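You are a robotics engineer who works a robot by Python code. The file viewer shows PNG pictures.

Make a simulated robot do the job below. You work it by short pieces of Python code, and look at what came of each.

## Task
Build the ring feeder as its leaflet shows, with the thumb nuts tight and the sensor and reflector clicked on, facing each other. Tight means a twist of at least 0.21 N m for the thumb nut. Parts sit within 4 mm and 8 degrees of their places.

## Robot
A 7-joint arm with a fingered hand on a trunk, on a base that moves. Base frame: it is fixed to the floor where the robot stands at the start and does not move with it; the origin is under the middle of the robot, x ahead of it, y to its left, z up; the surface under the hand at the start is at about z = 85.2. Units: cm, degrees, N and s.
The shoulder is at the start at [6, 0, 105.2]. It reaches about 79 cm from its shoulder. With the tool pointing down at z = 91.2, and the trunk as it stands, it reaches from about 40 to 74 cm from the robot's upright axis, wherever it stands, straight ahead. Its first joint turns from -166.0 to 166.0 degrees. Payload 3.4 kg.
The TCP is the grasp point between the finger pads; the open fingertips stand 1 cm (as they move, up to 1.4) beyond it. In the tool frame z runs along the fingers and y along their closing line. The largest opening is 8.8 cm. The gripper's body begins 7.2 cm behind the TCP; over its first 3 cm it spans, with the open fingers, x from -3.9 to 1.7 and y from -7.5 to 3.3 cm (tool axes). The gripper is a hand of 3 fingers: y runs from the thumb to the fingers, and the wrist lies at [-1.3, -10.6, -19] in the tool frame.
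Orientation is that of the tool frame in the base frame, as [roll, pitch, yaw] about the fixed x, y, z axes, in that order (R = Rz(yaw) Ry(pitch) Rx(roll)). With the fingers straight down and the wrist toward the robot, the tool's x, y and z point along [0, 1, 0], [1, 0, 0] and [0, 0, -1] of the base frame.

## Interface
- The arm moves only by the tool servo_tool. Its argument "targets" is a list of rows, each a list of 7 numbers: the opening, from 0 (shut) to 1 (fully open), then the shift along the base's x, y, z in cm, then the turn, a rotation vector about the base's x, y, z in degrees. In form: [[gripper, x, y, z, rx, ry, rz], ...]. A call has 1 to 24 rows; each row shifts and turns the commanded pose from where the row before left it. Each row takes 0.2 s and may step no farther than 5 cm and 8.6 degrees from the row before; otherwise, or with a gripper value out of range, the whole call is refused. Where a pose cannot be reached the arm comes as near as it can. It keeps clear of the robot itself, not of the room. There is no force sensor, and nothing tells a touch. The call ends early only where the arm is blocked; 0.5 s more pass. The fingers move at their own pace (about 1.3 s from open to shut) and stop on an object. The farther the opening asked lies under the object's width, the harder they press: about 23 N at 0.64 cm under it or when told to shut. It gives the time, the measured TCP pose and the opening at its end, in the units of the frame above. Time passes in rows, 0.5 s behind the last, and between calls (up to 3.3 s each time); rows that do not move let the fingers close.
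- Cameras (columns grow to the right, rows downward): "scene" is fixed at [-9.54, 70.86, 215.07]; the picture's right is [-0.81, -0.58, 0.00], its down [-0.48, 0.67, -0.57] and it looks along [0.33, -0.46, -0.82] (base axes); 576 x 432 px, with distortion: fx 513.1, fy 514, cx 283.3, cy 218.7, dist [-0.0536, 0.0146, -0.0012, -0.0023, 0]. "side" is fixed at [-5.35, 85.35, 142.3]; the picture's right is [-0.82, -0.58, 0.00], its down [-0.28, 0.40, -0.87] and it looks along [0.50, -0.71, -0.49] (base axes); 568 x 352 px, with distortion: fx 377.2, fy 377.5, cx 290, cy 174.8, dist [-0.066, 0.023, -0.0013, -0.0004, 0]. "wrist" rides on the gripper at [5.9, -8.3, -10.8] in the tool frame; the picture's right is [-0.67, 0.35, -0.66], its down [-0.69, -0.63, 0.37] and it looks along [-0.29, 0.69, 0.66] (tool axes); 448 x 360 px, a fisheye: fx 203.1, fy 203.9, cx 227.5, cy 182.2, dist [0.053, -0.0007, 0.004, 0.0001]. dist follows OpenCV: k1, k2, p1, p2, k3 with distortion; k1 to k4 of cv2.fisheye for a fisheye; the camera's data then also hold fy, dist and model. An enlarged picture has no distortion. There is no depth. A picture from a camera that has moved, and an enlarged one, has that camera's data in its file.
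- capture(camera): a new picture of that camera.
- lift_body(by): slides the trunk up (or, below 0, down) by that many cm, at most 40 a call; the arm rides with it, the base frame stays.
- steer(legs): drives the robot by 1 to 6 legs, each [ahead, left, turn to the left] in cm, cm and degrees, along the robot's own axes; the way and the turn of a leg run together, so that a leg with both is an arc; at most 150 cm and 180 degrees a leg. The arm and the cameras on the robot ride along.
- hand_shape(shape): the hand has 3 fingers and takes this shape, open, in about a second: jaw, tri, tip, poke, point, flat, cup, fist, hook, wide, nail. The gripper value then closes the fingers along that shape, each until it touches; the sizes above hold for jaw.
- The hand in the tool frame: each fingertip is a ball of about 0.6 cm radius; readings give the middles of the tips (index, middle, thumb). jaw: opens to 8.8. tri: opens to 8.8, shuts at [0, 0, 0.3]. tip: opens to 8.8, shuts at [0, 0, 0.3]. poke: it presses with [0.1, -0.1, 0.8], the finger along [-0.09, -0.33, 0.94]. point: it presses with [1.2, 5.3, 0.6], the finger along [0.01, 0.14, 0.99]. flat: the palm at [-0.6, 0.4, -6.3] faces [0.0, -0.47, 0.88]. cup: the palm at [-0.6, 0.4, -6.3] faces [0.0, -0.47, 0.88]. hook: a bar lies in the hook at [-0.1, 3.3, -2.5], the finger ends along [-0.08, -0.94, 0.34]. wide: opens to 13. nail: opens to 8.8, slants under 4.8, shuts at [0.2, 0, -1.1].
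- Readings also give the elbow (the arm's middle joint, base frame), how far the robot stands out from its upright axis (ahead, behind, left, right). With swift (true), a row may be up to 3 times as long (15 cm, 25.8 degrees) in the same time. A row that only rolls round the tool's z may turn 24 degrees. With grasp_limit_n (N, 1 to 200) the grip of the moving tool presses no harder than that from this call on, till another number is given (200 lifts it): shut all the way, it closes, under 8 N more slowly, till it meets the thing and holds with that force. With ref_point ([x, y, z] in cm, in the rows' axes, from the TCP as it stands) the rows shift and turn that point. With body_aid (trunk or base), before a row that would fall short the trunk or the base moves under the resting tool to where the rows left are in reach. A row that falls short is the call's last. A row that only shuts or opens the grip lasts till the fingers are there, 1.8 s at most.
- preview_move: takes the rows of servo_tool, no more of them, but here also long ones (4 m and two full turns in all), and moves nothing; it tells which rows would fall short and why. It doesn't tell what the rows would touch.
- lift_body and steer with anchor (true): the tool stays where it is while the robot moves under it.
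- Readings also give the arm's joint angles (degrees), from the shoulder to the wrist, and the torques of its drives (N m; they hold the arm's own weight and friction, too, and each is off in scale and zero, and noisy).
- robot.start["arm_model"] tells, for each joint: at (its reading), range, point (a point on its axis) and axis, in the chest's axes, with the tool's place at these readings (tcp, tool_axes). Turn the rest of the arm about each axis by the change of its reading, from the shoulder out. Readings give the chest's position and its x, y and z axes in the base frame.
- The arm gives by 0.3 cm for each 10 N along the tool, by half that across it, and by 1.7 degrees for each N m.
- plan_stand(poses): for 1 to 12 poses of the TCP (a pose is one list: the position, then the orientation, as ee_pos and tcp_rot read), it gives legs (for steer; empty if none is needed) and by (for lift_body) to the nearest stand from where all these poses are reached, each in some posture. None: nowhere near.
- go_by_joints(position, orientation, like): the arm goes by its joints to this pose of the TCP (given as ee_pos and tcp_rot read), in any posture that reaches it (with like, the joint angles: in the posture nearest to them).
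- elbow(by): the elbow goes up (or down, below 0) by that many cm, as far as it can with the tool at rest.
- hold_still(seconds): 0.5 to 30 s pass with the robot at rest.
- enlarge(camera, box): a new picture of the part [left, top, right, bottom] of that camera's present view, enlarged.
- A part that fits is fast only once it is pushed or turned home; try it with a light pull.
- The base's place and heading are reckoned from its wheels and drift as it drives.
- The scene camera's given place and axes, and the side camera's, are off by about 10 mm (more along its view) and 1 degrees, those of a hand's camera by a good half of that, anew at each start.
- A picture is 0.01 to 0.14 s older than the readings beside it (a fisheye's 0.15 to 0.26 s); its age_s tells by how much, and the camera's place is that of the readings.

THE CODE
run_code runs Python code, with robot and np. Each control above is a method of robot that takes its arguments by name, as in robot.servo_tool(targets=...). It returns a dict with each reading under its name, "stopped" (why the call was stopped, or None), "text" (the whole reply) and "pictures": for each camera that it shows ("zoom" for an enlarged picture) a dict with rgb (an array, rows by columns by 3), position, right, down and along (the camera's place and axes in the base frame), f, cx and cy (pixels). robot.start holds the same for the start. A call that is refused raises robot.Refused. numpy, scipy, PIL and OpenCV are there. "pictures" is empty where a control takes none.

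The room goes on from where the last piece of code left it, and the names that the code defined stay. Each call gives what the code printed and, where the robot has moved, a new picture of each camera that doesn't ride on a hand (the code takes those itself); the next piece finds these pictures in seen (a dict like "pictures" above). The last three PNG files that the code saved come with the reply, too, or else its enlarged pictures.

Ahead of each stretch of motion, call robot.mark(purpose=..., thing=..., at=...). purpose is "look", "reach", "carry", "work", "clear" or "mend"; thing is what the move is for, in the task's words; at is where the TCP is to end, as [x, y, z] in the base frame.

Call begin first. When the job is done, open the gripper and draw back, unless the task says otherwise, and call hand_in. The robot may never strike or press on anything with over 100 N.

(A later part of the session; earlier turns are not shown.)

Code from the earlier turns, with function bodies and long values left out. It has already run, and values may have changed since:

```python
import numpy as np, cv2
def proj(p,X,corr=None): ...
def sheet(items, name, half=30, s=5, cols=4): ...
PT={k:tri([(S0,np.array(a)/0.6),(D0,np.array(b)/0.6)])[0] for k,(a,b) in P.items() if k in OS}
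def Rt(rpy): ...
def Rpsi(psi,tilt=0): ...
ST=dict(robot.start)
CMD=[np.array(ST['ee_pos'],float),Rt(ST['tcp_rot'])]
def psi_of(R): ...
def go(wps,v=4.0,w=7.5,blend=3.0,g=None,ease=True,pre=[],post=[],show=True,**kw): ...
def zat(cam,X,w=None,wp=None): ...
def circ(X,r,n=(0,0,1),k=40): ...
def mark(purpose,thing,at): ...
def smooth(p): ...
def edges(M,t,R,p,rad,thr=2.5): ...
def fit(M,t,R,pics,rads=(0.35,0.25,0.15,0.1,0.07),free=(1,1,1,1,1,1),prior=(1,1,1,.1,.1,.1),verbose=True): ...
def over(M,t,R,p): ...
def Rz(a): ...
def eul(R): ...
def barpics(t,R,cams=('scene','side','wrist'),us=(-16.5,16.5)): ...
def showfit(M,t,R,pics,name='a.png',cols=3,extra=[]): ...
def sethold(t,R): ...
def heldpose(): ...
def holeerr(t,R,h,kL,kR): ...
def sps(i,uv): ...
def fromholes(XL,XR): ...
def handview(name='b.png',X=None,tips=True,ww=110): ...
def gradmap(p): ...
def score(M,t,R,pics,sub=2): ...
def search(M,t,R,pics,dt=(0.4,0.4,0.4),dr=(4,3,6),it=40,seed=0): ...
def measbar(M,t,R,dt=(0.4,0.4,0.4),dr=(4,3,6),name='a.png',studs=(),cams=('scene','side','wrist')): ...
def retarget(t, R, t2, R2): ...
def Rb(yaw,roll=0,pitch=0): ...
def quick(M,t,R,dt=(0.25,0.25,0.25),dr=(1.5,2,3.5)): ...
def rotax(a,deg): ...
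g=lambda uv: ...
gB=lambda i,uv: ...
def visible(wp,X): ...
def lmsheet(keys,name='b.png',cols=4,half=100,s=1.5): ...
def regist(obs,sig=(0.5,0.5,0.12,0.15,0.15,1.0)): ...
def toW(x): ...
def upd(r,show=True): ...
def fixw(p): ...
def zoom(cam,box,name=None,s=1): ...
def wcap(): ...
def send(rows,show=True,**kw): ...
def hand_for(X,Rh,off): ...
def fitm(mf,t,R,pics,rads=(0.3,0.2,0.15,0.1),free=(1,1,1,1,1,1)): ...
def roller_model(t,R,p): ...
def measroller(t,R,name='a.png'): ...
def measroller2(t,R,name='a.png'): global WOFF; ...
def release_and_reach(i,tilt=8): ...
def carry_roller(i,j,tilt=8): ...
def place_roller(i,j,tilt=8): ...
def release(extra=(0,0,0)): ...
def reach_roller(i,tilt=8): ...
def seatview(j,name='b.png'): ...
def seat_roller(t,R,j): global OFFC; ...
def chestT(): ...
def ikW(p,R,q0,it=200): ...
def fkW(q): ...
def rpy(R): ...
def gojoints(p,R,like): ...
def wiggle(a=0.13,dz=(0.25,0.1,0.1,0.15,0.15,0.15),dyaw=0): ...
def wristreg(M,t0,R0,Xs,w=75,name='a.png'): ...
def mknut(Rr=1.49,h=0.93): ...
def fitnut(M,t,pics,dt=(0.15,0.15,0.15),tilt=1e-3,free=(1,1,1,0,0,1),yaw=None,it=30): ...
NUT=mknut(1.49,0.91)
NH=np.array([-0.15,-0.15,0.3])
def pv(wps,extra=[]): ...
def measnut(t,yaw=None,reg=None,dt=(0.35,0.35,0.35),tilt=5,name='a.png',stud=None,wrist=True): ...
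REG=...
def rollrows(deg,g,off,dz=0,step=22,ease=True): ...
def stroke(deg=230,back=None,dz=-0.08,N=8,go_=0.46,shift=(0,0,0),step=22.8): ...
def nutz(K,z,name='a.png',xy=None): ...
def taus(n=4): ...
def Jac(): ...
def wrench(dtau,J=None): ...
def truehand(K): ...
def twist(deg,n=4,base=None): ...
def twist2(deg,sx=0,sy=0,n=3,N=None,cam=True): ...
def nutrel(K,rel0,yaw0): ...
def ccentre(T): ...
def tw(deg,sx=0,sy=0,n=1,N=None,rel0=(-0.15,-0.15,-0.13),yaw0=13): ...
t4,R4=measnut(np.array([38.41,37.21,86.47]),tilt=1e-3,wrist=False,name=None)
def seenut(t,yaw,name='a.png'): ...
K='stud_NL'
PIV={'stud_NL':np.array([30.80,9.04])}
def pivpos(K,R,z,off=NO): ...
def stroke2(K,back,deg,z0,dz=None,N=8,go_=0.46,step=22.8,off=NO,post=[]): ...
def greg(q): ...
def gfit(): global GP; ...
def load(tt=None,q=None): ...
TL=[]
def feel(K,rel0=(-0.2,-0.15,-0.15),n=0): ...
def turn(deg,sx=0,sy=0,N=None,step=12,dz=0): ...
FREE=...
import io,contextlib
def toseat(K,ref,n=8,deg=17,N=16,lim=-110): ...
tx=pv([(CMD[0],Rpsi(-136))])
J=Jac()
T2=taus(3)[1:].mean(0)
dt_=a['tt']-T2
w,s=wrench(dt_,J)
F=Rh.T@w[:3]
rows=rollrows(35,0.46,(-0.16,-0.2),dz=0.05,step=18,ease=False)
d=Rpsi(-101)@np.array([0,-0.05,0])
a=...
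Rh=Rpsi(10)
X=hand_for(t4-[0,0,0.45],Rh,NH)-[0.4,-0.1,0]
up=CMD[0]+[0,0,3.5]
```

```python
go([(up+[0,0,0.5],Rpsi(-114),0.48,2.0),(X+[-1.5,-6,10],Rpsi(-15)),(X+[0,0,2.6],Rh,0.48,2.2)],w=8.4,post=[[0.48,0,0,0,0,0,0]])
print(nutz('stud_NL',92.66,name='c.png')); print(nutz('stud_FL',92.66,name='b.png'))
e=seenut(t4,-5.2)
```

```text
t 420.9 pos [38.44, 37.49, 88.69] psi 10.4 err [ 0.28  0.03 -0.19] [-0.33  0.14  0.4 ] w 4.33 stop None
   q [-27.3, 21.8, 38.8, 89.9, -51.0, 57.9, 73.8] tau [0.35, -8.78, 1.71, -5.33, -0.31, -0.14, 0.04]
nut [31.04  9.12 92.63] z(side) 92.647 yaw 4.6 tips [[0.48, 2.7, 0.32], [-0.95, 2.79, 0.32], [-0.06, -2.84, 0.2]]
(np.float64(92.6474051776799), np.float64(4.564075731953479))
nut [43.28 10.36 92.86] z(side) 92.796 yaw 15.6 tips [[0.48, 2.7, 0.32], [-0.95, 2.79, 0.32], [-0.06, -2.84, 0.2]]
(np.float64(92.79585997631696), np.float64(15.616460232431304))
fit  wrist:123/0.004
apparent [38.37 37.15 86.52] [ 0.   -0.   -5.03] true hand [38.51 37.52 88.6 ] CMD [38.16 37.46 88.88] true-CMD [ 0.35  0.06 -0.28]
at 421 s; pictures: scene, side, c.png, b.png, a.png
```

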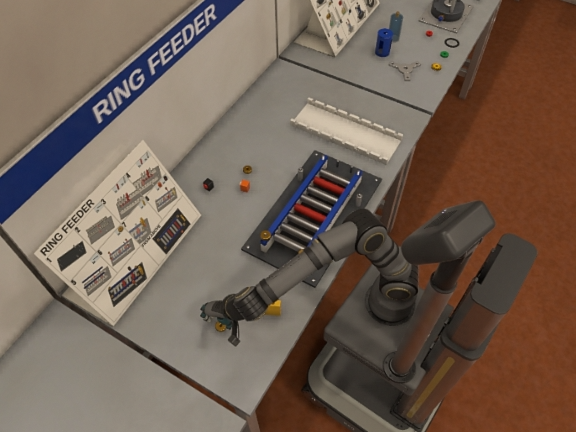

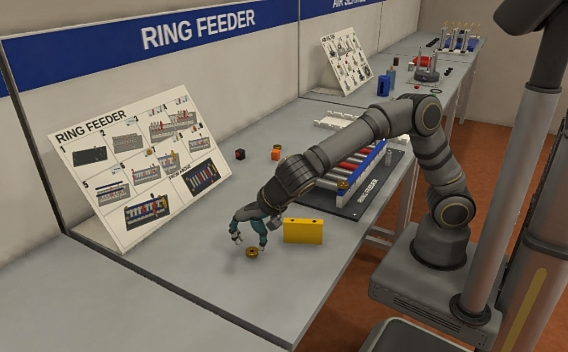

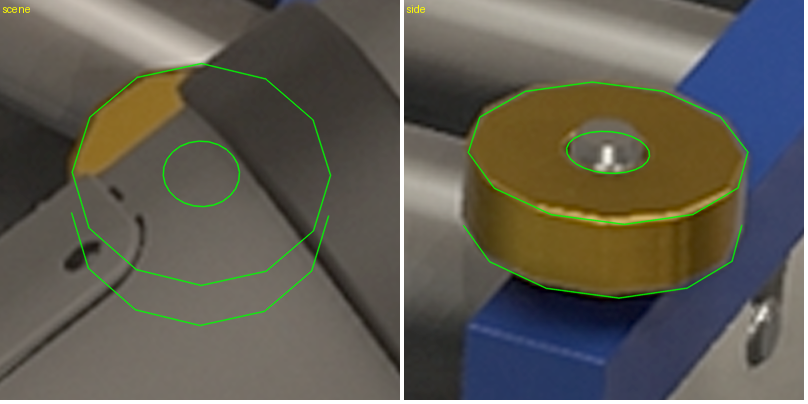

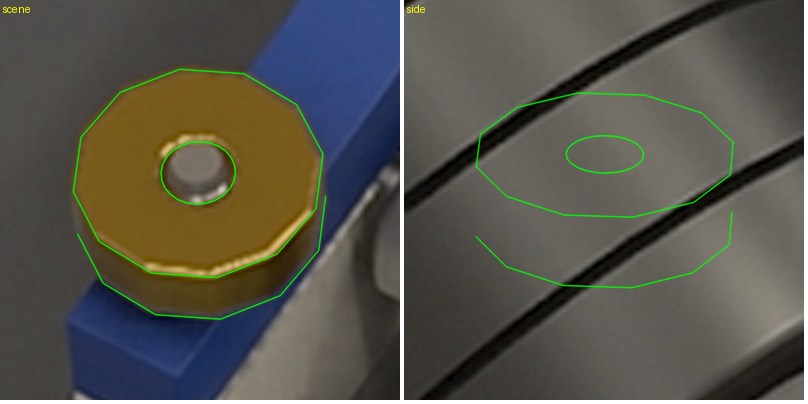

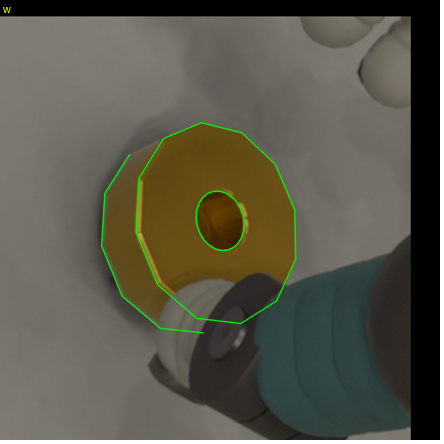

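```python
FREE.append((ST['joint angles'],ST['joint torques']))
e=np.array([0.33,0.06,-0.18])
Rh=CMD[1].copy(); X=hand_for(t4-[0,0,0.45],Rh,NH)-e; print(X)
mark('reach','thumb nut',X)
go([(X+[0,0,1.2],Rh),(X,Rh)],v=1.2,blend=0.6,post=[[0.48,0,0,0,0,0,0],[0,0,0,0,0,0,0]],grasp_limit_n=8)
print(ST['fingertips'],ccentre(ST['fingertips']))
K='stud_NR'; R2=Rpsi(30); H=hand_for(PT[K]+[0,0,0.8+1.39-0.45],R2,(-0.25,-0.12,0.3))-[0.25,0.05,0]
assert 1.8<ST['width']<2.9
W=[(X+[0,0,4],Rh,0,2.0),(X+[0.3,-7,11.5],Rpsi(12)),(H+[1,5,3],Rpsi(28)),(H,R2,0,1.5)]
tx=pv(W); assert tx.startswith('every')
mark('carry','thumb nut',H)
go(W,v=4.6,post=[[0]*7]*2)
print(ST['fingertips'],ccentre(ST['fingertips']))
t0=np.array(ST['ee_pos'])+Rt(ST['tcp_rot'])@[-0.15,-0.15,-0.15]
t,R=measnut(t0,reg=REG[K],stud=K)
print(nutz('stud_NL',92.66,name='c.png')); print(nutz('stud_FL',92.66,name='b.png'))
```

```text
[38.23 37.3  86.46]
t 423.6 pos [38.45, 37.45, 86.23] psi 10.4 err [ 0.22  0.15 -0.23] [-0.33  0.14  0.4 ] w 2.41 stop None
   q [-28.0, 23.0, 37.5, 92.8, -53.4, 54.9, 77.1] tau [0.23, -9.1, 1.37, -4.75, -0.47, -0.21, 0.11]
[[0.5, 1.63, 0.27], [-0.93, 1.82, 0.31], [-0.04, -1.82, 0.17]] (array([-0.44,  0.01]), np.float64(1.8741157930952852))
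every row is in reach
t 429.4 pos [34.09, -24.59, 94.7] psi 30.3 err [ 0.25  0.21 -0.25] [-0.09 -0.05  0.3 ] w 2.11 stop None
   q [-43.8, -15.8, -90.3, 99.2, 21.1, 73.2, -82.7] tau [0.41, 2.37, 2.18, -4.55, 0.47, -0.03, 0.03]
[[0.54, 1.47, 0.26], [-0.84, 1.65, 0.32], [-0.01, -1.83, 0.36]] (array([-0.36, -0.08]), np.float64(1.789929809349593))
fit  wrist:97/0.007 wrist:76/0.004
wrist offset [-0.42  0.16  0.19]
fit  scene:117/0.015 side:125/0.013 wrist:40/0.025
nut top [ 33.85 -24.83  94.93] axis lean [ 1.96 -1.36] yaw -12.1
stud - nut bottom [ 0.31 -0.23 -0.7 ]
nut [31.05  9.14 92.65] z(side) 92.662 yaw 28.6 tips [[0.54, 1.47, 0.26], [-0.84, 1.65, 0.32], [-0.01, -1.83, 0.36]]
(np.float64(92.66184930779067), np.float64(28.614143742950173))
nut [43.37 10.26 92.65] z(side) 92.660 yaw 10.4 tips [[0.54, 1.47, 0.26], [-0.84, 1.65, 0.32], [-0.01, -1.83, 0.36]]
(np.float64(92.66012967372387), np.float64(10.404750463898075))
at 429 s; pictures: scene, side, a.png, c.png, b.png
```

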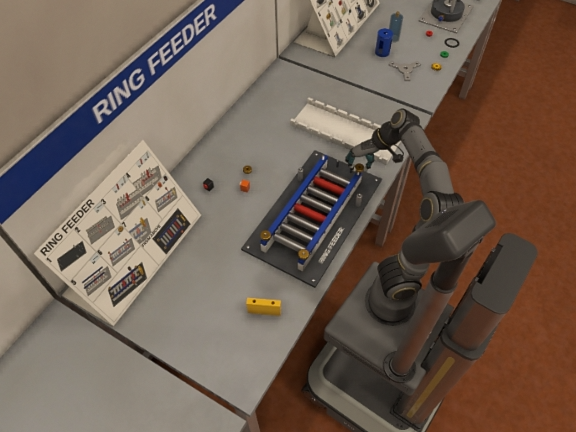

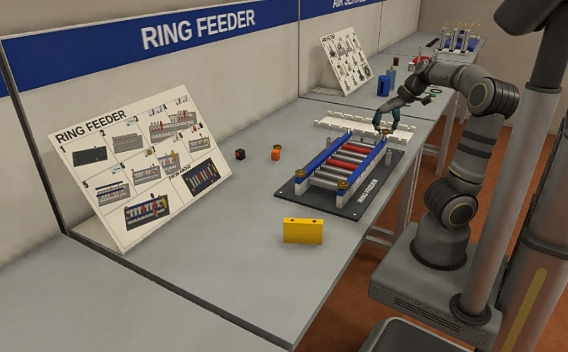

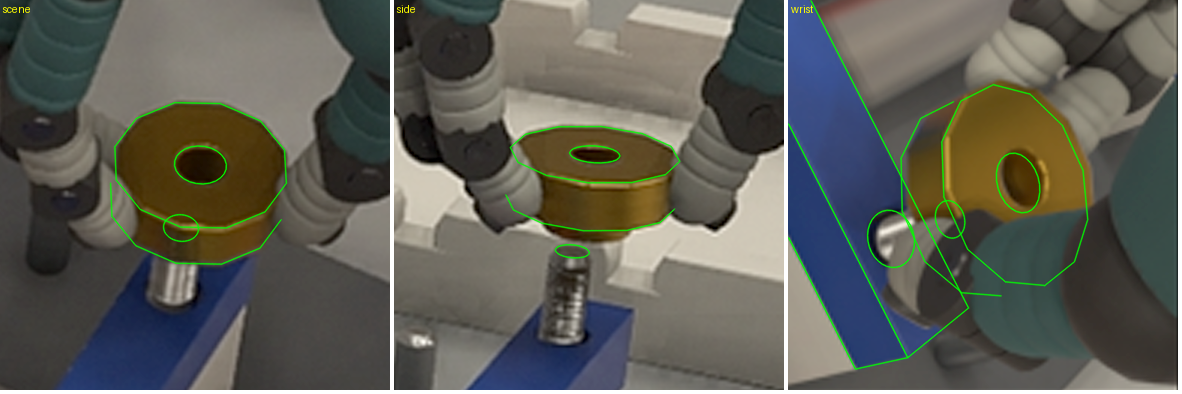

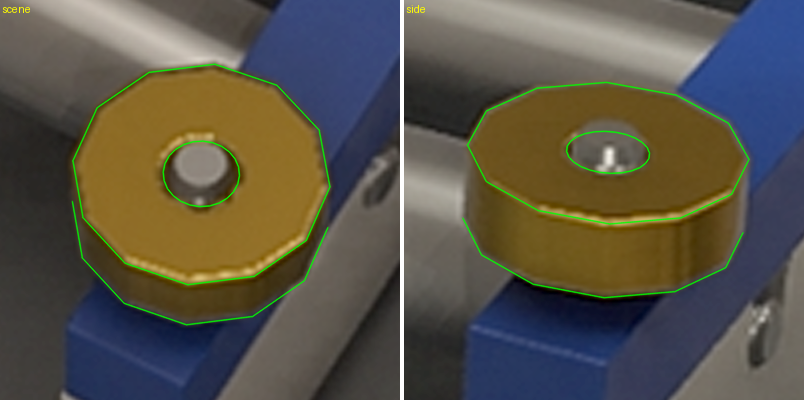

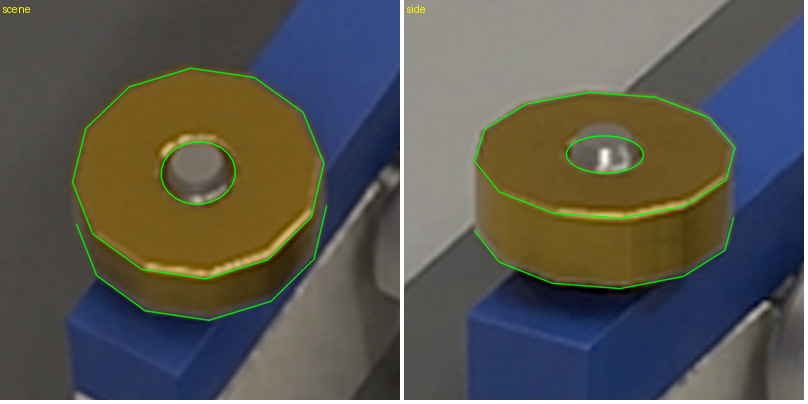

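```python
def nutwrist(K,t,R,name='b.png'):
    M,t0,R0,X=REG[K]; wp=wcap(); pb=zat('wrist',X,100,wp); pw=zat('wrist',t-[0,0,0.6],75,wp)
    tb,_=search(M,t0,R0,[pb,pw],dt=(0.6,0.6,0.4),dr=(1e-3,1e-3,1e-3),it=20); tb,_=fit(M,tb,R0,[pb,pw],rads=(0.15,0.1,0.07),free=(1,1,1,0,0,0)); d=t0-tb
    ta,Ra=search(NUT,t-d,R,[pw],dt=(0.3,0.3,0.3),dr=(3,3,15),it=30); ta,Ra=fit(NUT,ta,Ra,[pw],rads=(0.12,0.08,0.06))
    print('wrist only: nut',ta+d,'lean',np.degrees(Ra[:2,2]),'stud-bottom',PT[K]-(ta+d+Ra@[0,0,-1.33]),'d',d,'in tool',Rt(ST['tcp_rot']).T@(ta-np.array(ST['ee_pos'])))
    sheet([('w',pw,proj(pw,ta),over(NUT,ta,Ra,pw)+over(M,tb,R0,pw)+[proj(pw,circ(PT[K]-d,0.3))])],name,half=220,s=2,cols=1); return ta+d,Ra,d
tw_,Rw_,d=nutwrist(K,t,R)
tf,Rf=measnut(t,yaw=eul(R)[2],stud=K,wrist=False)
```

```text
fit  wrist:99/0.007 wrist:75/0.005
fit  wrist:94/0.010
wrist only: nut [ 33.9  -24.78  95.06] lean [1.65 0.8 ] stud-bottom [ 0.25 -0.23 -0.83] d [-0.43  0.16  0.21] in tool [-0.42  0.03 -0.15]
fit  scene:127/0.013 side:108/0.012
nut top [ 33.84 -24.85  94.89] axis lean [-0.24 -0.12] yaw -13.1
stud - nut bottom [ 0.27 -0.18 -0.65]
at 429 s; pictures: b.png, a.png
```

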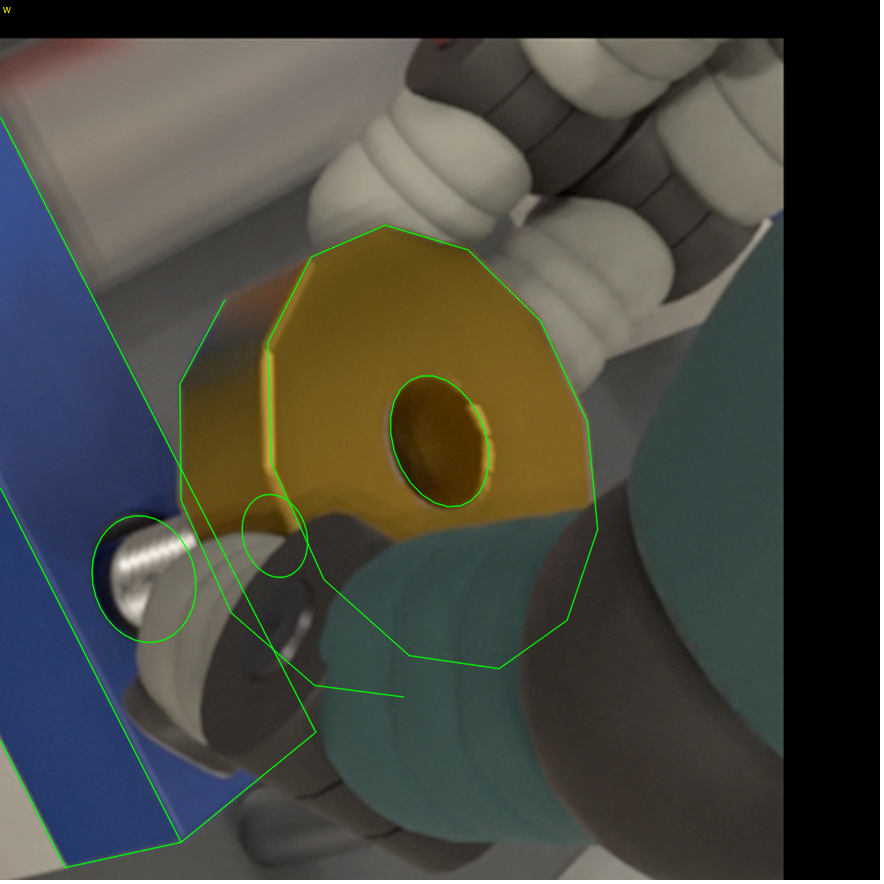

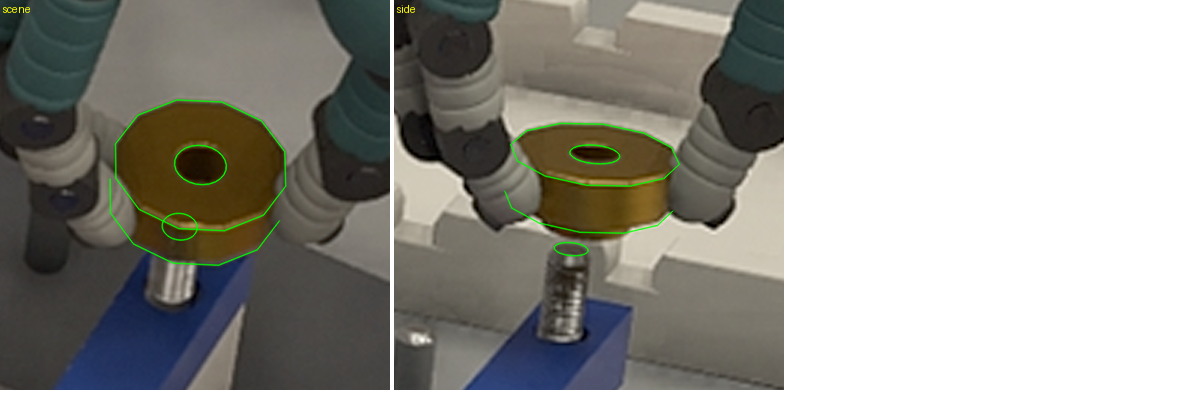

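```python
d=np.array([0.26,-0.2,0])
X=CMD[0]+d+[0,0,-1.9]
mark('carry','thumb nut',X)
go([(CMD[0]+d+[0,0,-0.3],CMD[1]),(X,CMD[1])],v=0.5,blend=0.1,post=[[0]*7])
print(ST['fingertips'],CMD[0])
tw_,Rw_,d=nutwrist(K,np.array([PT[K][0],PT[K][1],93.2]),Rz(-12))
tf,Rf=measnut(np.array([PT[K][0],PT[K][1],93.2]),yaw=-12,stud=K,wrist=False); w,s=wrench(load()); print(w)
```

```text
t 431.2 pos [34.41, -24.83, 92.9] psi 30.2 err [ 0.31  0.17 -0.15] [-0.17 -0.1   0.2 ] w 2.11 stop None
   q [-47.2, -16.2, -94.0, 101.4, 21.1, 70.3, -84.2] tau [0.04, 2.26, 1.71, -3.61, 0.11, 0.54, 0.1]
[[0.54, 1.47, 0.26], [-0.84, 1.65, 0.32], [-0.04, -1.86, 0.21]] [ 34.1  -25.    93.05]
fit  wrist:80/0.008 wrist:69/0.006
fit  wrist:89/0.006
wrist only: nut [ 34.21 -25.41  93.24] lean [0.29 1.57] stud-bottom [-0.09  0.42  0.99] d [-0.3  -0.16 -0.02] in tool [-0.41 -0.12 -0.36]
fit  scene:123/0.014 side:124/0.014
nut top [ 34.15 -25.06  93.16] axis lean [0.65 0.7 ] yaw -14.4
stud - nut bottom [-0.02  0.05  1.07]
[-1.87  1.29 -2.03  0.11 -0.    0.07]
at 431 s; pictures: scene, side, b.png, a.png
```

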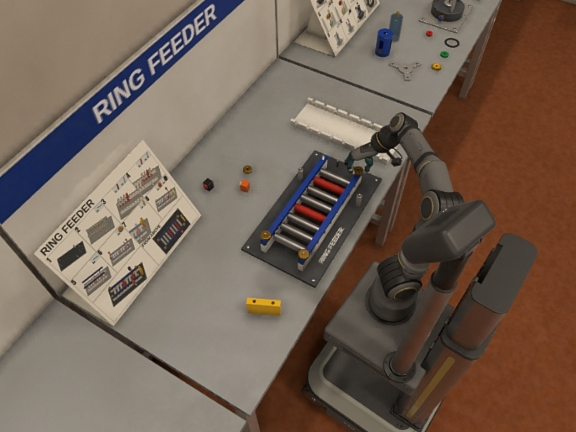

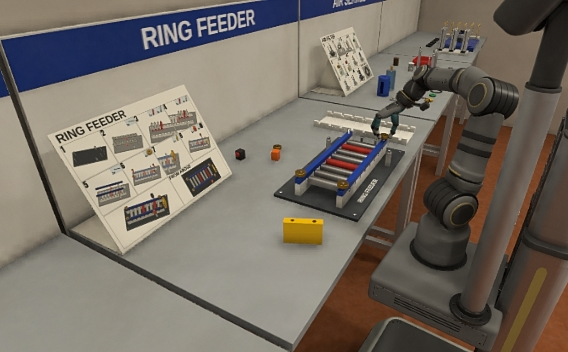

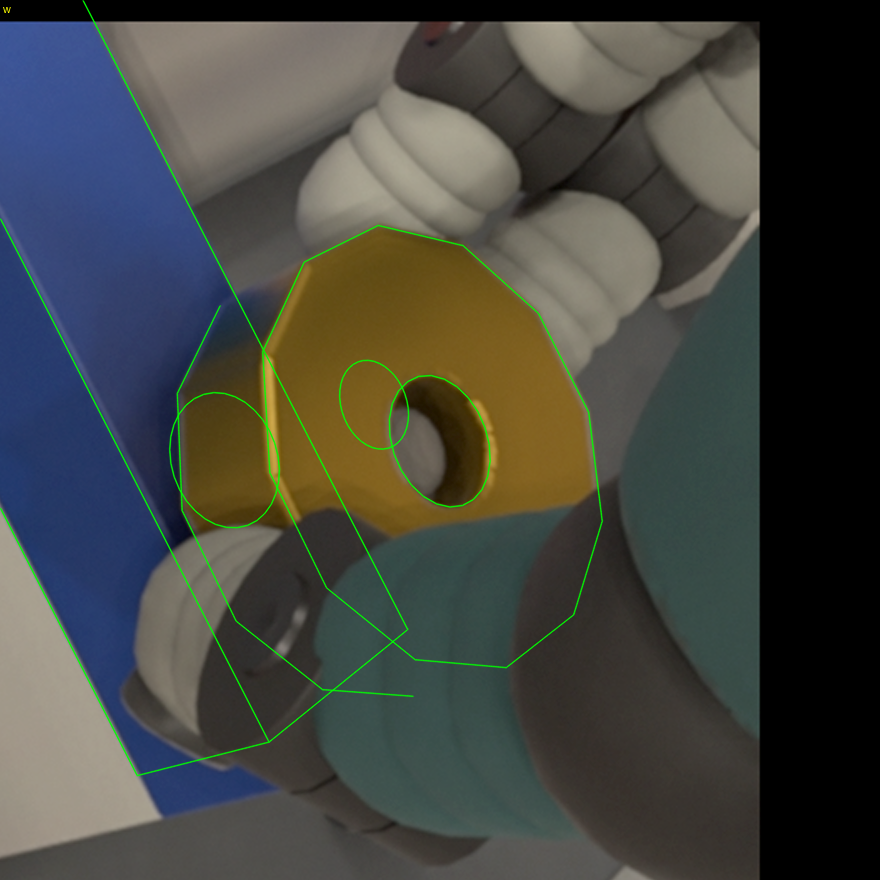

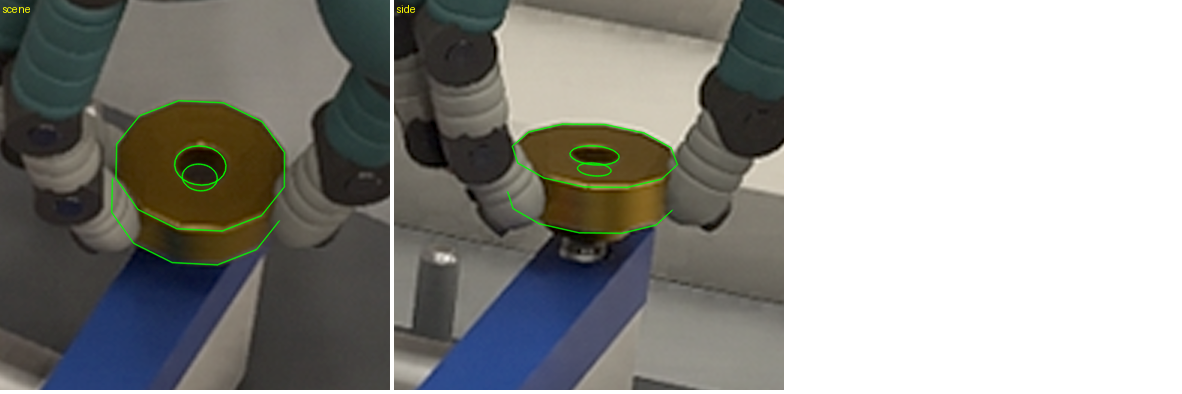

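```python
rows=rollrows(-195,0,(-0.38,-0.08),dz=-0.07,step=20)
tx=robot.preview_move(targets=[[float(v) for v in x] for x in rows])['text']; print(tx); assert tx.startswith('every row')
mark('work','thumb nut',CMD[0]+np.array(rows)[:,1:4].sum(0))
send(rows+[[0]*7]); print(ST['fingertips'],ccentre(ST['fingertips']))
a=feel(K,rel0=(-0.4,-0.1,-0.2)); print(nutz(K,93.08)); print(CMD[0],CMD[0]+CMD[1]@a['rel'])
sheet([('w',a['pw'],proj(a['pw'],a['ta']),over(NUT,a['ta'],a['Ra'],a['pw']))],'b.png',half=220,s=1,cols=1)
```

```text
every row is in reach
fingertips at the last pose, as now bent (base frame): [[32.9, -26.3, 92.4], [32.4, -25.0, 92.4], [36.0, -25.0, 92.5]]
t 434.1 pos [34.62, -25.67, 92.87] psi -165.2 err [ 0.37  0.08 -0.11] [ 0.22 -0.05 -0.2 ] w 2.22 stop None
   q [32.1, 19.6, 4.8, 80.1, -26.5, 108.0, 136.2] tau [-0.25, -8.88, 0.03, -4.1, -0.01, 0.82, 0.02]
[[0.4, 1.53, 0.34], [-0.99, 1.64, 0.21], [0.03, -1.95, 0.25]] (array([-0.43, -0.14]), np.float64(1.8667232355934007))
psi -165.2 tips [[0.4, 1.53, 0.34], [-0.99, 1.64, 0.21], [0.03, -1.95, 0.25]] cc [-0.43 -0.14] nut [-0.34 -0.02 -0.09] yaw 4.7 rel 19.9 F [-2.35  0.64  0.62] T 0.123 T7 0.039
nut [ 34.13 -25.07  93.08] z(side) 93.101 yaw 3.7 tips [[0.4, 1.53, 0.34], [-0.99, 1.64, 0.21], [0.03, -1.95, 0.25]]
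(np.float64(93.10128096933829), np.float64(3.749780112689966))
[ 34.25 -25.75  92.98] [ 34.18 -25.43  93.07]
at 434 s; pictures: scene, side, a.png, b.png
```

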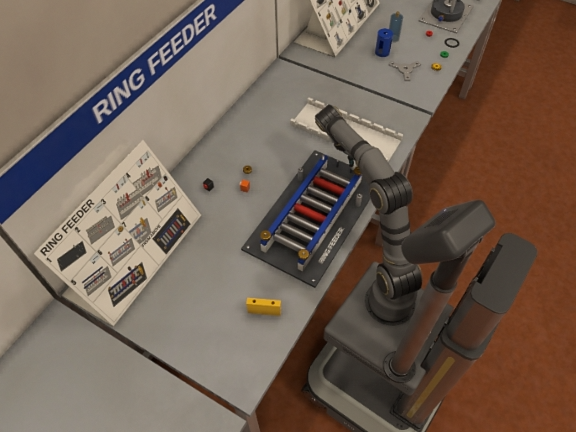

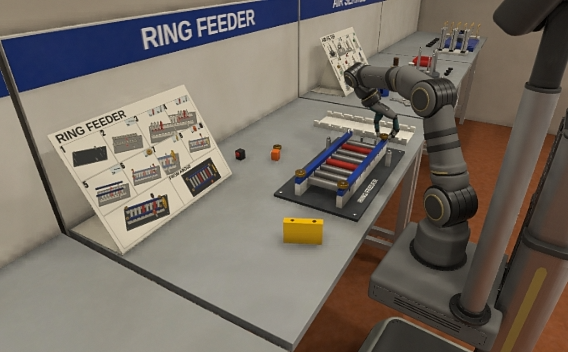

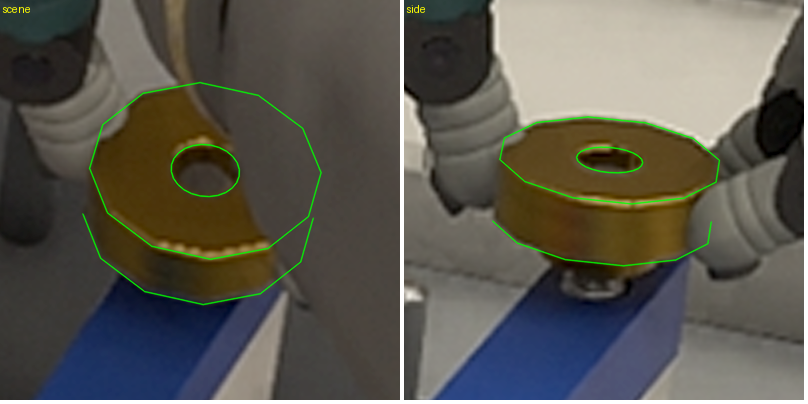

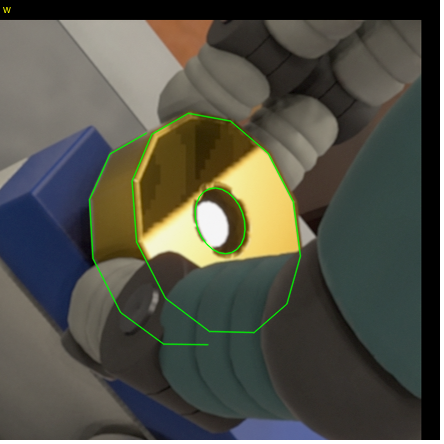

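```python
PIV[K]=np.array([34.2,-25.41]); NO3=(-0.22,-0.14)
mark('work','thumb nut',pivpos(K,Rpsi(-165),92.8))
z=93.09
for i in range(2):
    stroke2(K,255,255,z-0.06,off=NO3); z=nutz(K,z-0.09,name='a.png' if i else None)[0]; a=feel(K)
    assert abs(a['th'])<0.4
```

```text
t 442.8 pos [34.47, -25.63, 92.68] psi -164.8 err [ 0.35  0.03 -0.26] [-0.17 -0.15  0.2 ] w 2.08 stop None
   q [40.9, 19.5, 16.1, 81.3, -29.3, 108.2, 138.6] tau [0.57, -9.18, 0.2, -3.88, -0.09, 1.3, 0.0]
nut [ 34.14 -25.08  92.99] z(side) 93.014 yaw 23.1 tips [[0.54, 1.29, 0.36], [-0.78, 1.64, 0.28], [0.08, -2.0, 0.24]]
psi -164.8 tips [[0.54, 1.29, 0.36], [-0.78, 1.64, 0.28], [0.08, -2.0, 0.24]] cc [-0.57 -0.23] nut [-0.2  -0.21 -0.16] yaw 16.8 rel 1.6 F [-3.25  2.92 -0.37] T 0.131 T7 0.020
t 451.1 pos [34.44, -25.5, 92.38] psi -164.8 err [ 0.32  0.16 -0.49] [-0.5  -0.45  0.2 ] w 2.24 stop None
   q [40.8, 19.3, 16.2, 81.7, -29.4, 107.9, 138.9] tau [0.19, -9.22, -0.27, -4.04, -0.43, 1.27, 0.04]
nut [ 34.14 -25.08  92.9 ] z(side) 92.928 yaw 21.9 tips [[0.48, 1.35, 0.33], [-0.9, 1.63, 0.29], [0.06, -1.87, 0.14]]
psi -164.8 tips [[0.48, 1.35, 0.33], [-0.9, 1.63, 0.29], [0.06, -1.87, 0.14]] cc [-0.54 -0.15] nut [-0.12 -0.05 -0.19] yaw 19.5 rel 4.3 F [-2.47  2.85 -0.81] T 0.072 T7 0.029
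at 451 s; pictures: scene, side, a.png
```

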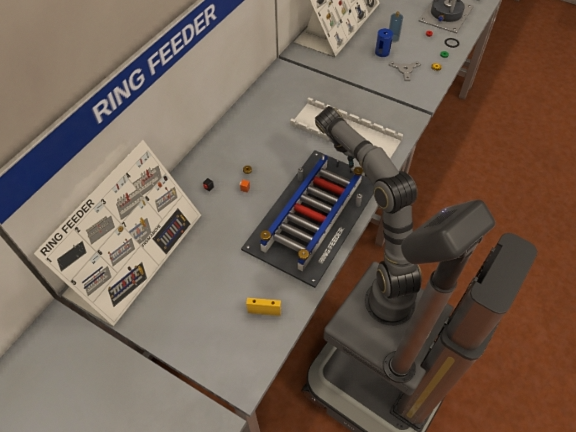

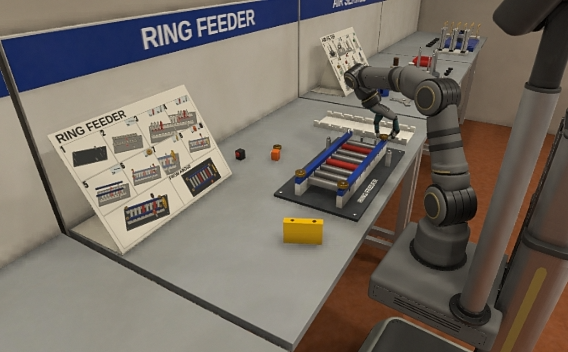

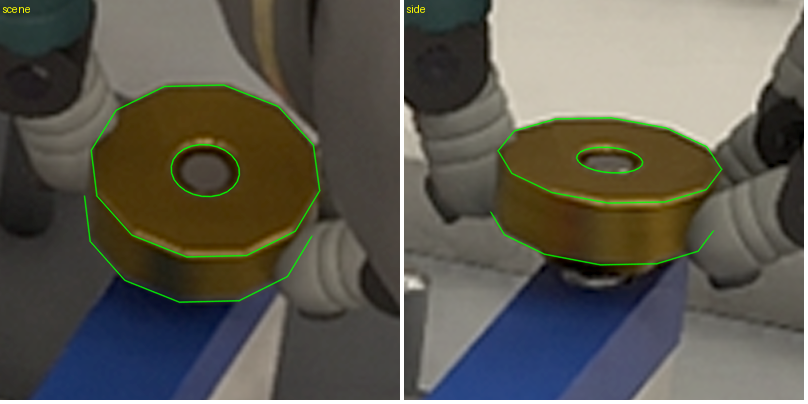

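```python
mark('work','thumb nut',pivpos(K,Rpsi(-165),92.65))
for i in range(2):
    stroke2(K,255,255,z-0.04,off=NO3); z=nutz(K,z-0.09,name='a.png' if i else None)[0]; a=feel(K)
    assert abs(a['th'])<0.4
```

```text
t 459.6 pos [34.55, -25.61, 92.43] psi -164.8 err [ 0.43  0.05 -0.37] [-0.32  0.02  0.2 ] w 2.28 stop None
   q [40.9, 19.6, 16.4, 81.4, -29.6, 108.3, 138.9] tau [0.86, -9.01, -0.62, -3.78, -0.41, 1.41, 0.07]
nut [ 34.13 -25.06  92.84] z(side) 92.863 yaw 3.2 tips [[0.53, 1.48, 0.15], [-0.93, 1.54, 0.28], [0.0, -1.96, 0.24]]
psi -164.8 tips [[0.53, 1.48, 0.15], [-0.93, 1.54, 0.28], [0.0, -1.96, 0.24]] cc [-0.27 -0.16] nut [-0.32  0.05 -0.05] yaw 3.0 rel 17.8 F [-2.31  4.13 -0.15] T 0.170 T7 0.058
t 468.0 pos [34.41, -25.58, 92.33] psi -164.4 err [ 0.29  0.08 -0.4 ] [-0.6  -0.47  0.6 ] w 2.28 stop None
   q [41.3, 19.1, 16.7, 82.2, -29.6, 107.4, 138.8] tau [0.71, -8.9, -0.52, -3.62, -0.43, 1.57, 0.04]
nut [ 34.13 -25.08  92.74] z(side) 92.767 yaw 6.0 tips [[0.55, 1.36, 0.28], [-0.88, 1.48, 0.32], [0.01, -1.98, 0.2]]
psi -164.4 tips [[0.55, 1.36, 0.28], [-0.88, 1.48, 0.32], [0.01, -1.98, 0.2]] cc [-0.3  -0.22] nut [-0.25 -0.28 -0.13] yaw 4.6 rel 19.0 F [-3.03  4.34 -0.27] T 0.130 T7 0.052
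at 468 s; pictures: scene, side, a.png
```

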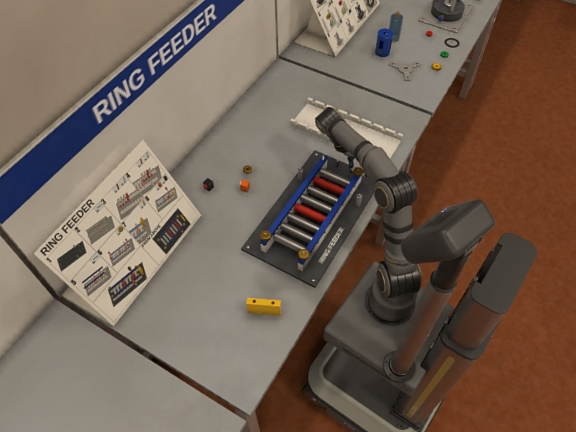

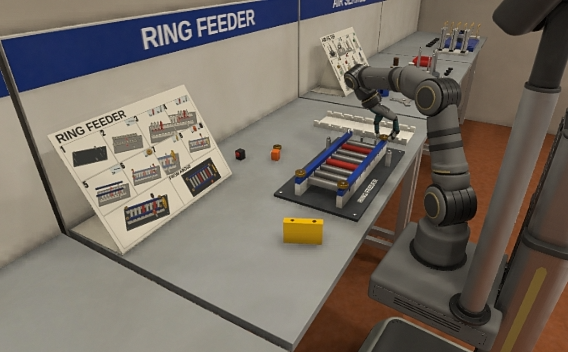

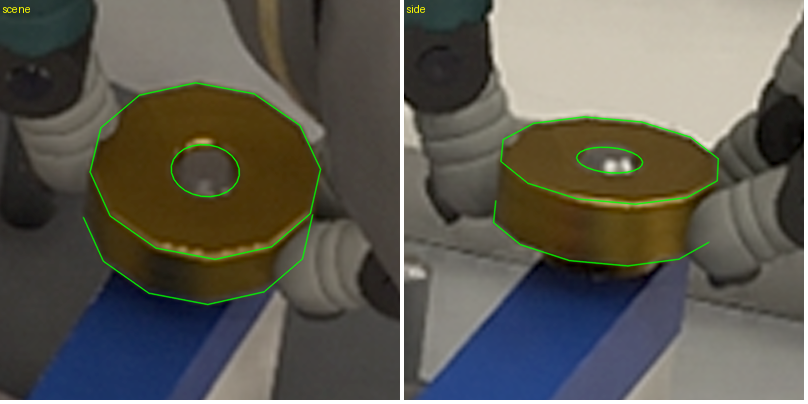

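```python
mark('work','thumb nut',pivpos(K,Rpsi(-165),92.65))
stroke2(K,240,240,z-0.02,off=NO3); z=nutz(K,z-0.09)[0]; a=feel(K)
```

```text
t 476.0 pos [34.65, -25.75, 92.13] psi -165.0 err [ 0.53 -0.09 -0.53] [-0.04 -0.22  0.  ] w 2.24 stop None
   q [41.3, 19.7, 16.5, 81.7, -29.2, 107.8, 139.0] tau [0.68, -8.71, -0.45, -3.37, -0.27, 1.39, 0.06]
nut [ 34.12 -25.08  92.67] z(side) 92.690 yaw 25.4 tips [[0.58, 1.36, 0.25], [-0.89, 1.6, 0.27], [-0.03, -1.99, 0.21]]
psi -165.0 tips [[0.58, 1.36, 0.25], [-0.89, 1.6, 0.27], [-0.03, -1.99, 0.21]] cc [-0.43 -0.19] nut [-0.1  -0.39 -0.09] yaw 19.4 rel 4.4 F [-3.04  4.16  0.96] T 0.144 T7 0.088
at 476 s; pictures: scene, side, a.png
```

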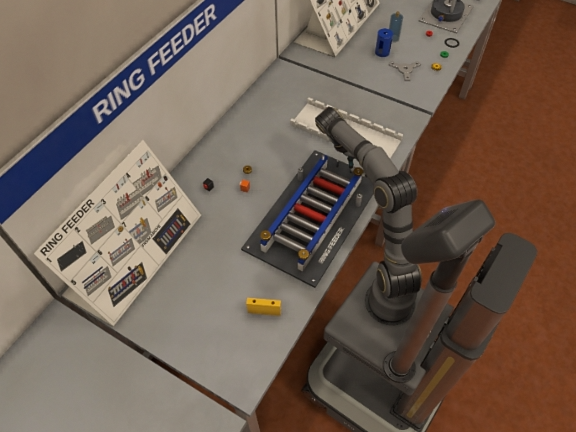

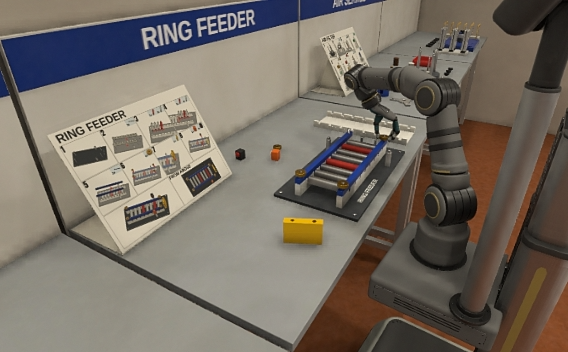

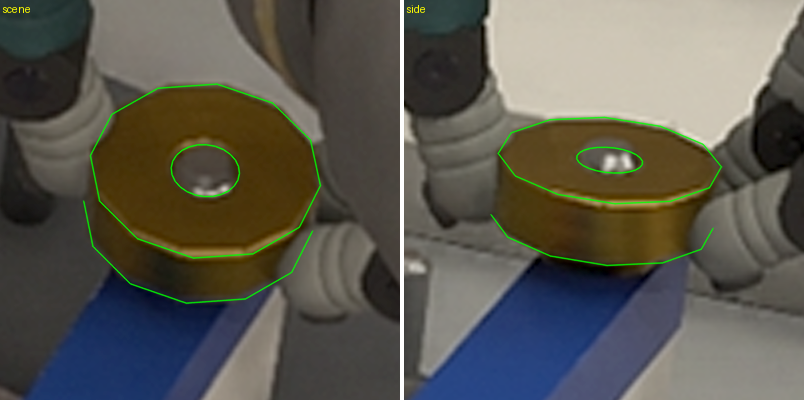

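```python
mark('work','thumb nut',pivpos(K,Rpsi(-60),92.65))
stroke2(K,234,40,92.69,N=18,off=NO3,step=22.8); a=feel(K); ref=a['ry']; NO2=(-0.3,-0.18)
def toseat(K,ref,n=8,deg=22,N=18,lim=-110,thr=0.135):
    a=TL[-1]
    for i in range(n):
        if a['T7']>thr: break
        if psi_of(CMD[1])-deg<lim: print('end of range'); break
        turn(deg,N=N,step=22,dz=-0.006,sy=float(np.clip(-0.012*a['F'][1],-0.08,0.08)),sx=float(np.clip(-0.01*(a['F'][0]+3),-0.06,0.06))); a=feel(K); dy=(a['ry']-ref+10)%30-10
        if dy>6 or abs(a['th'])>0.4: print('seat?',dy); break
        ref=ref+0.3*dy
    return a
a=toseat(K,ref,lim=-135)
sheet([('w',a['pw'],proj(a['pw'],a['ta']),over(NUT,a['ta'],a['Ra'],a['pw']))],'b.png',half=220,s=1,cols=1); print(nutz(K,92.66))
```

```text
t 482.1 pos [34.38, -25.18, 92.29] psi 29.1 err [ 0.16 -0.03 -0.39] [-0.05  0.09  0.1 ] w 2.32 stop None
   q [13.0, 4.1, -46.2, 102.3, 41.0, 77.3, -98.4] tau [0.53, -6.73, -0.63, -6.03, 0.62, -0.73, -0.03]
psi 29.1 tips [[0.5, 1.6, 0.37], [-0.91, 1.94, 0.34], [-0.03, -1.54, 0.26]] cc [-0.59  0.17] nut [ 0.04  0.11 -0.49] yaw 15.1 rel 16.0 F [-2.03 -0.02 -2.1 ] T 0.185 T7 -0.059
psi 7.2 tips [[0.6, 1.6, 0.32], [-0.93, 1.76, 0.24], [0.12, -1.52, 0.12]] cc [-0.33  0.15] nut [-0.23 -0.01 -0.57] yaw 10.1 rel 2.9 F [-6.15  2.94 -2.36] T 0.077 T7 0.040
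seat? 16.863288919501137
nut [ 34.13 -25.09  92.64] z(side) 92.665 yaw 9.5 tips [[0.6, 1.6, 0.32], [-0.93, 1.76, 0.24], [0.12, -1.52, 0.12]]
(np.float64(92.66459559293715), np.float64(9.503832600050087))
at 484 s; pictures: scene, side, b.png, a.png
```

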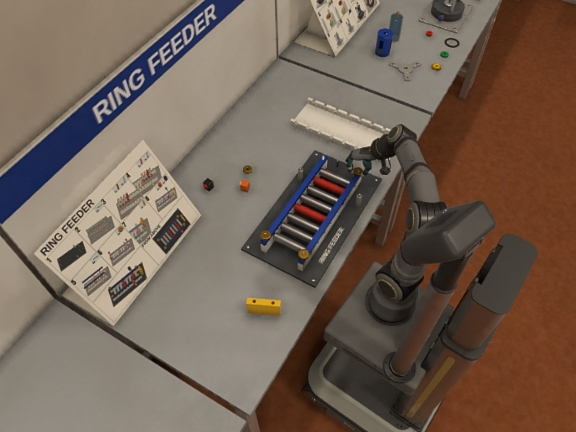

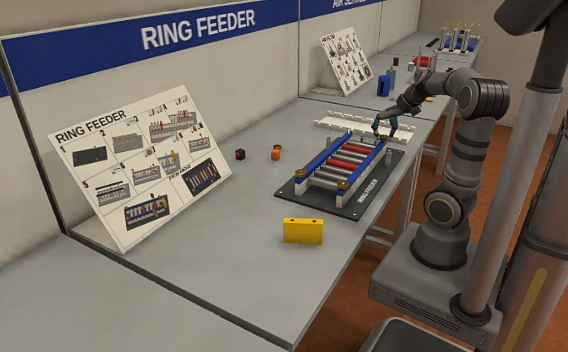

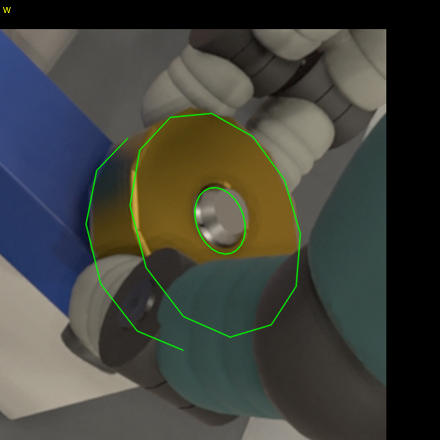

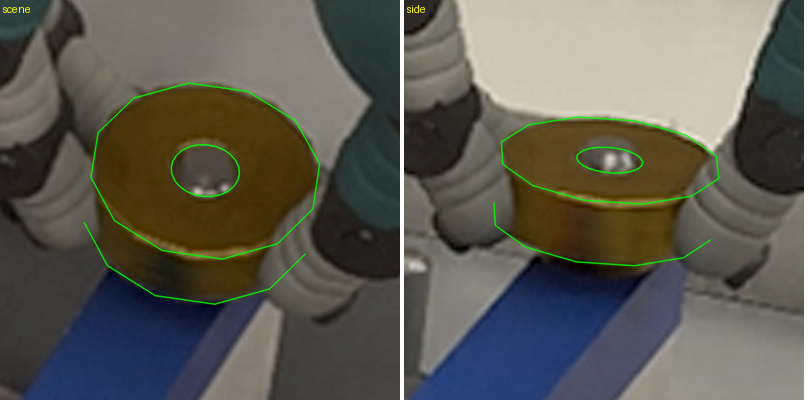

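```python
def nutrel(K,rel0,yaw0):
    Rh=Rt(ST['tcp_rot']); Xn=np.array(ST['ee_pos'])+Rh@np.array(rel0); wp=wcap(); ws=[zat('wrist',Xn-[0,0,0.6],75,wp)]
    best=None
    for sd in range(2):
        ta,Ra=search(NUT,Xn,Rz(yaw0),ws,dt=(0.4,0.4,0.3),dr=(1e-3,1e-3,15),it=28,seed=sd)
        ta,Ra=fit(NUT,ta,Ra,ws,rads=(0.1,0.07,0.05),free=(1,1,1,0,0,1),verbose=False); sc=score(NUT,ta,Ra,ws)
        if best is None or sc>best[0]: best=(sc,ta,Ra)
    _,ta,Ra=best
    return Rh.T@(ta-np.array(ST['ee_pos'])),eul(Ra)[2]%30,ws[0],ta,Ra
a=feel(K,rel0=(-0.25,0,-0.3))
sheet([('w',a['pw'],proj(a['pw'],a['ta']),over(NUT,a['ta'],a['Ra'],a['pw']))],'b.png',half=220,s=2,cols=1)
handview('c.png',X=PT[K]-[0,0,0.7],tips=False,ww=80)
```

```text
psi 7.2 tips [[0.6, 1.6, 0.32], [-0.93, 1.76, 0.24], [0.12, -1.52, 0.12]] cc [-0.33  0.15] nut [-0.24  0.13 -0.46] yaw 24.5 rel 17.3 F [-6.15  2.94 -2.36] T 0.068 T7 0.032
at 484 s; pictures: b.png, c.png
```

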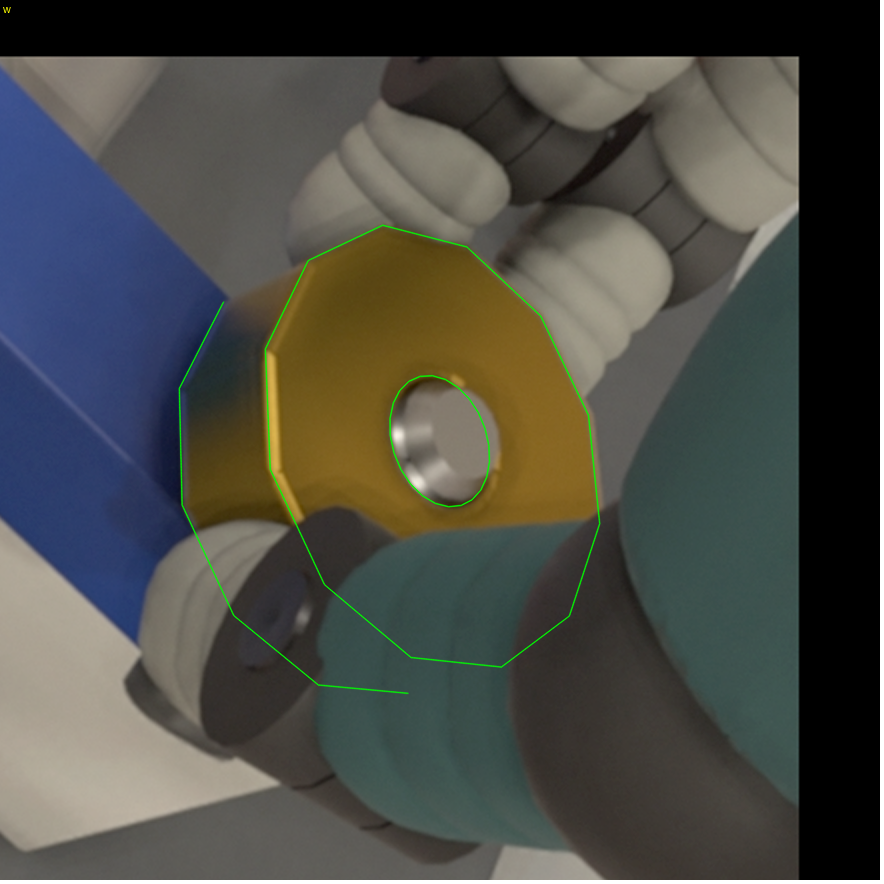

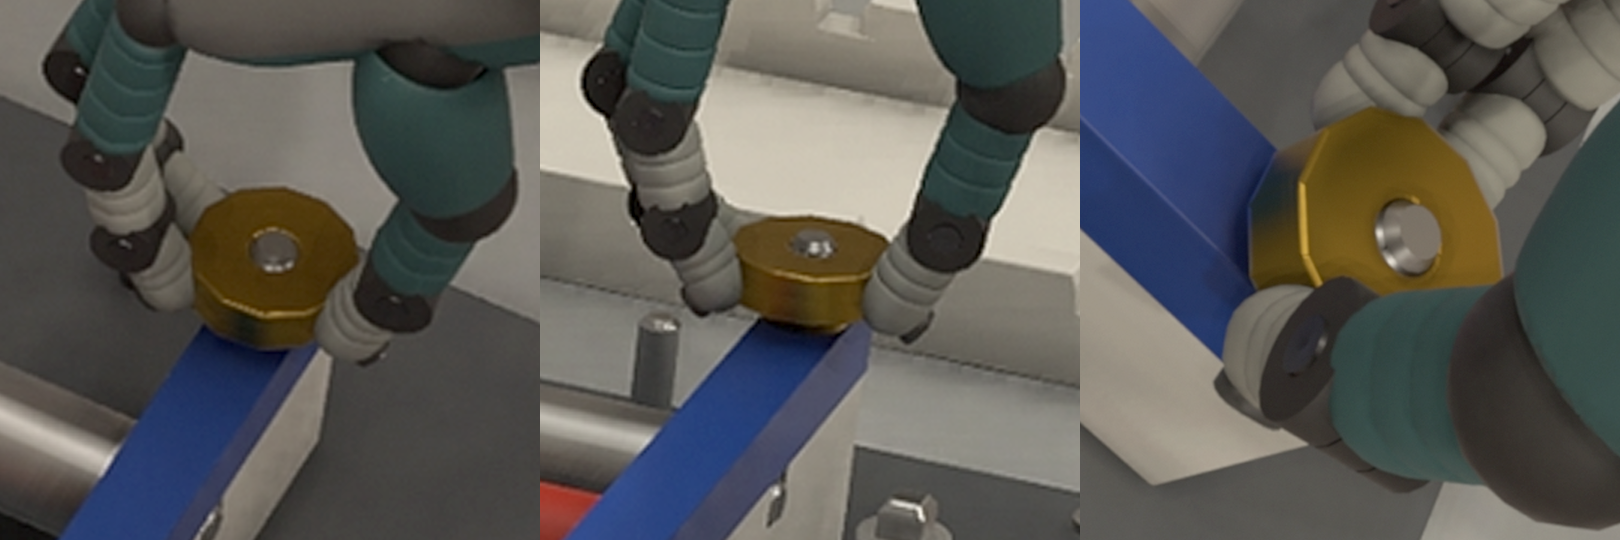

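```python
def toseat(K,ref,n=8,deg=22,N=18,lim=-110,thr=0.135):
    a=TL[-1]
    for i in range(n):
        if a['T7']>thr: break
        if psi_of(CMD[1])-deg<lim: print('end of range'); break
        turn(deg,N=N,step=22,dz=float(np.clip(-0.015*(a['F'][2]-0)+0.1*(-0.2-a['rel'][2])*0,-0.03,0.04))-0.006,sy=float(np.clip(-0.012*a['F'][1],-0.08,0.08)),sx=float(np.clip(-0.01*(a['F'][0]+3),-0.06,0.06)))
        a=feel(K,rel0=(-0.25,0.7*a['rel'][1],0.7*a['rel'][2]-0.06)); dy=(a['ry']-ref+10)%30-10
        if dy>6 or abs(a['th'])>0.4: print('seat?',dy); break
        ref=ref+0.3*dy
    return a
a=toseat(K,16.5,lim=-135)
sheet([('w',a['pw'],proj(a['pw'],a['ta']),over(NUT,a['ta'],a['Ra'],a['pw']))],'b.png',half=220,s=1,cols=1); print(nutz(K,92.66))
```

```text
psi -14.7 tips [[0.65, 1.56, 0.26], [-0.93, 1.76, 0.24], [0.24, -1.6, 0.18]] cc [-0.34  0.08] nut [-0.26 -0.   -0.37] yaw 2.9 rel 17.6 F [-7.36  4.54 -3.1 ] T 0.002 T7 0.088
psi -36.7 tips [[0.65, 1.56, 0.26], [-0.93, 1.76, 0.24], [0.03, -1.56, 0.19]] cc [-0.33  0.13] nut [-0.32  0.14 -0.24] yaw 14.1 rel 20.8 F [-5.87  2.31 -3.71] T 0.005 T7 0.053
psi -58.4 tips [[0.69, 1.36, 0.3], [-0.85, 1.79, 0.23], [-0.17, -1.56, 0.26]] cc [-0.49  0.12] nut [-0.52  0.22 -0.3 ] yaw 29.8 rel 28.2 F [-6.35  4.89 -5.37] T 0.252 T7 0.148
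seat? 10.188887338724438
nut [ 34.09 -24.94  92.7 ] z(side) 92.664 yaw 8.6 tips [[0.69, 1.36, 0.3], [-0.85, 1.79, 0.23], [-0.17, -1.56, 0.26]]
(np.float64(92.66387063556846), np.float64(8.621162040367858))
at 486 s; pictures: scene, side, b.png, a.png
```

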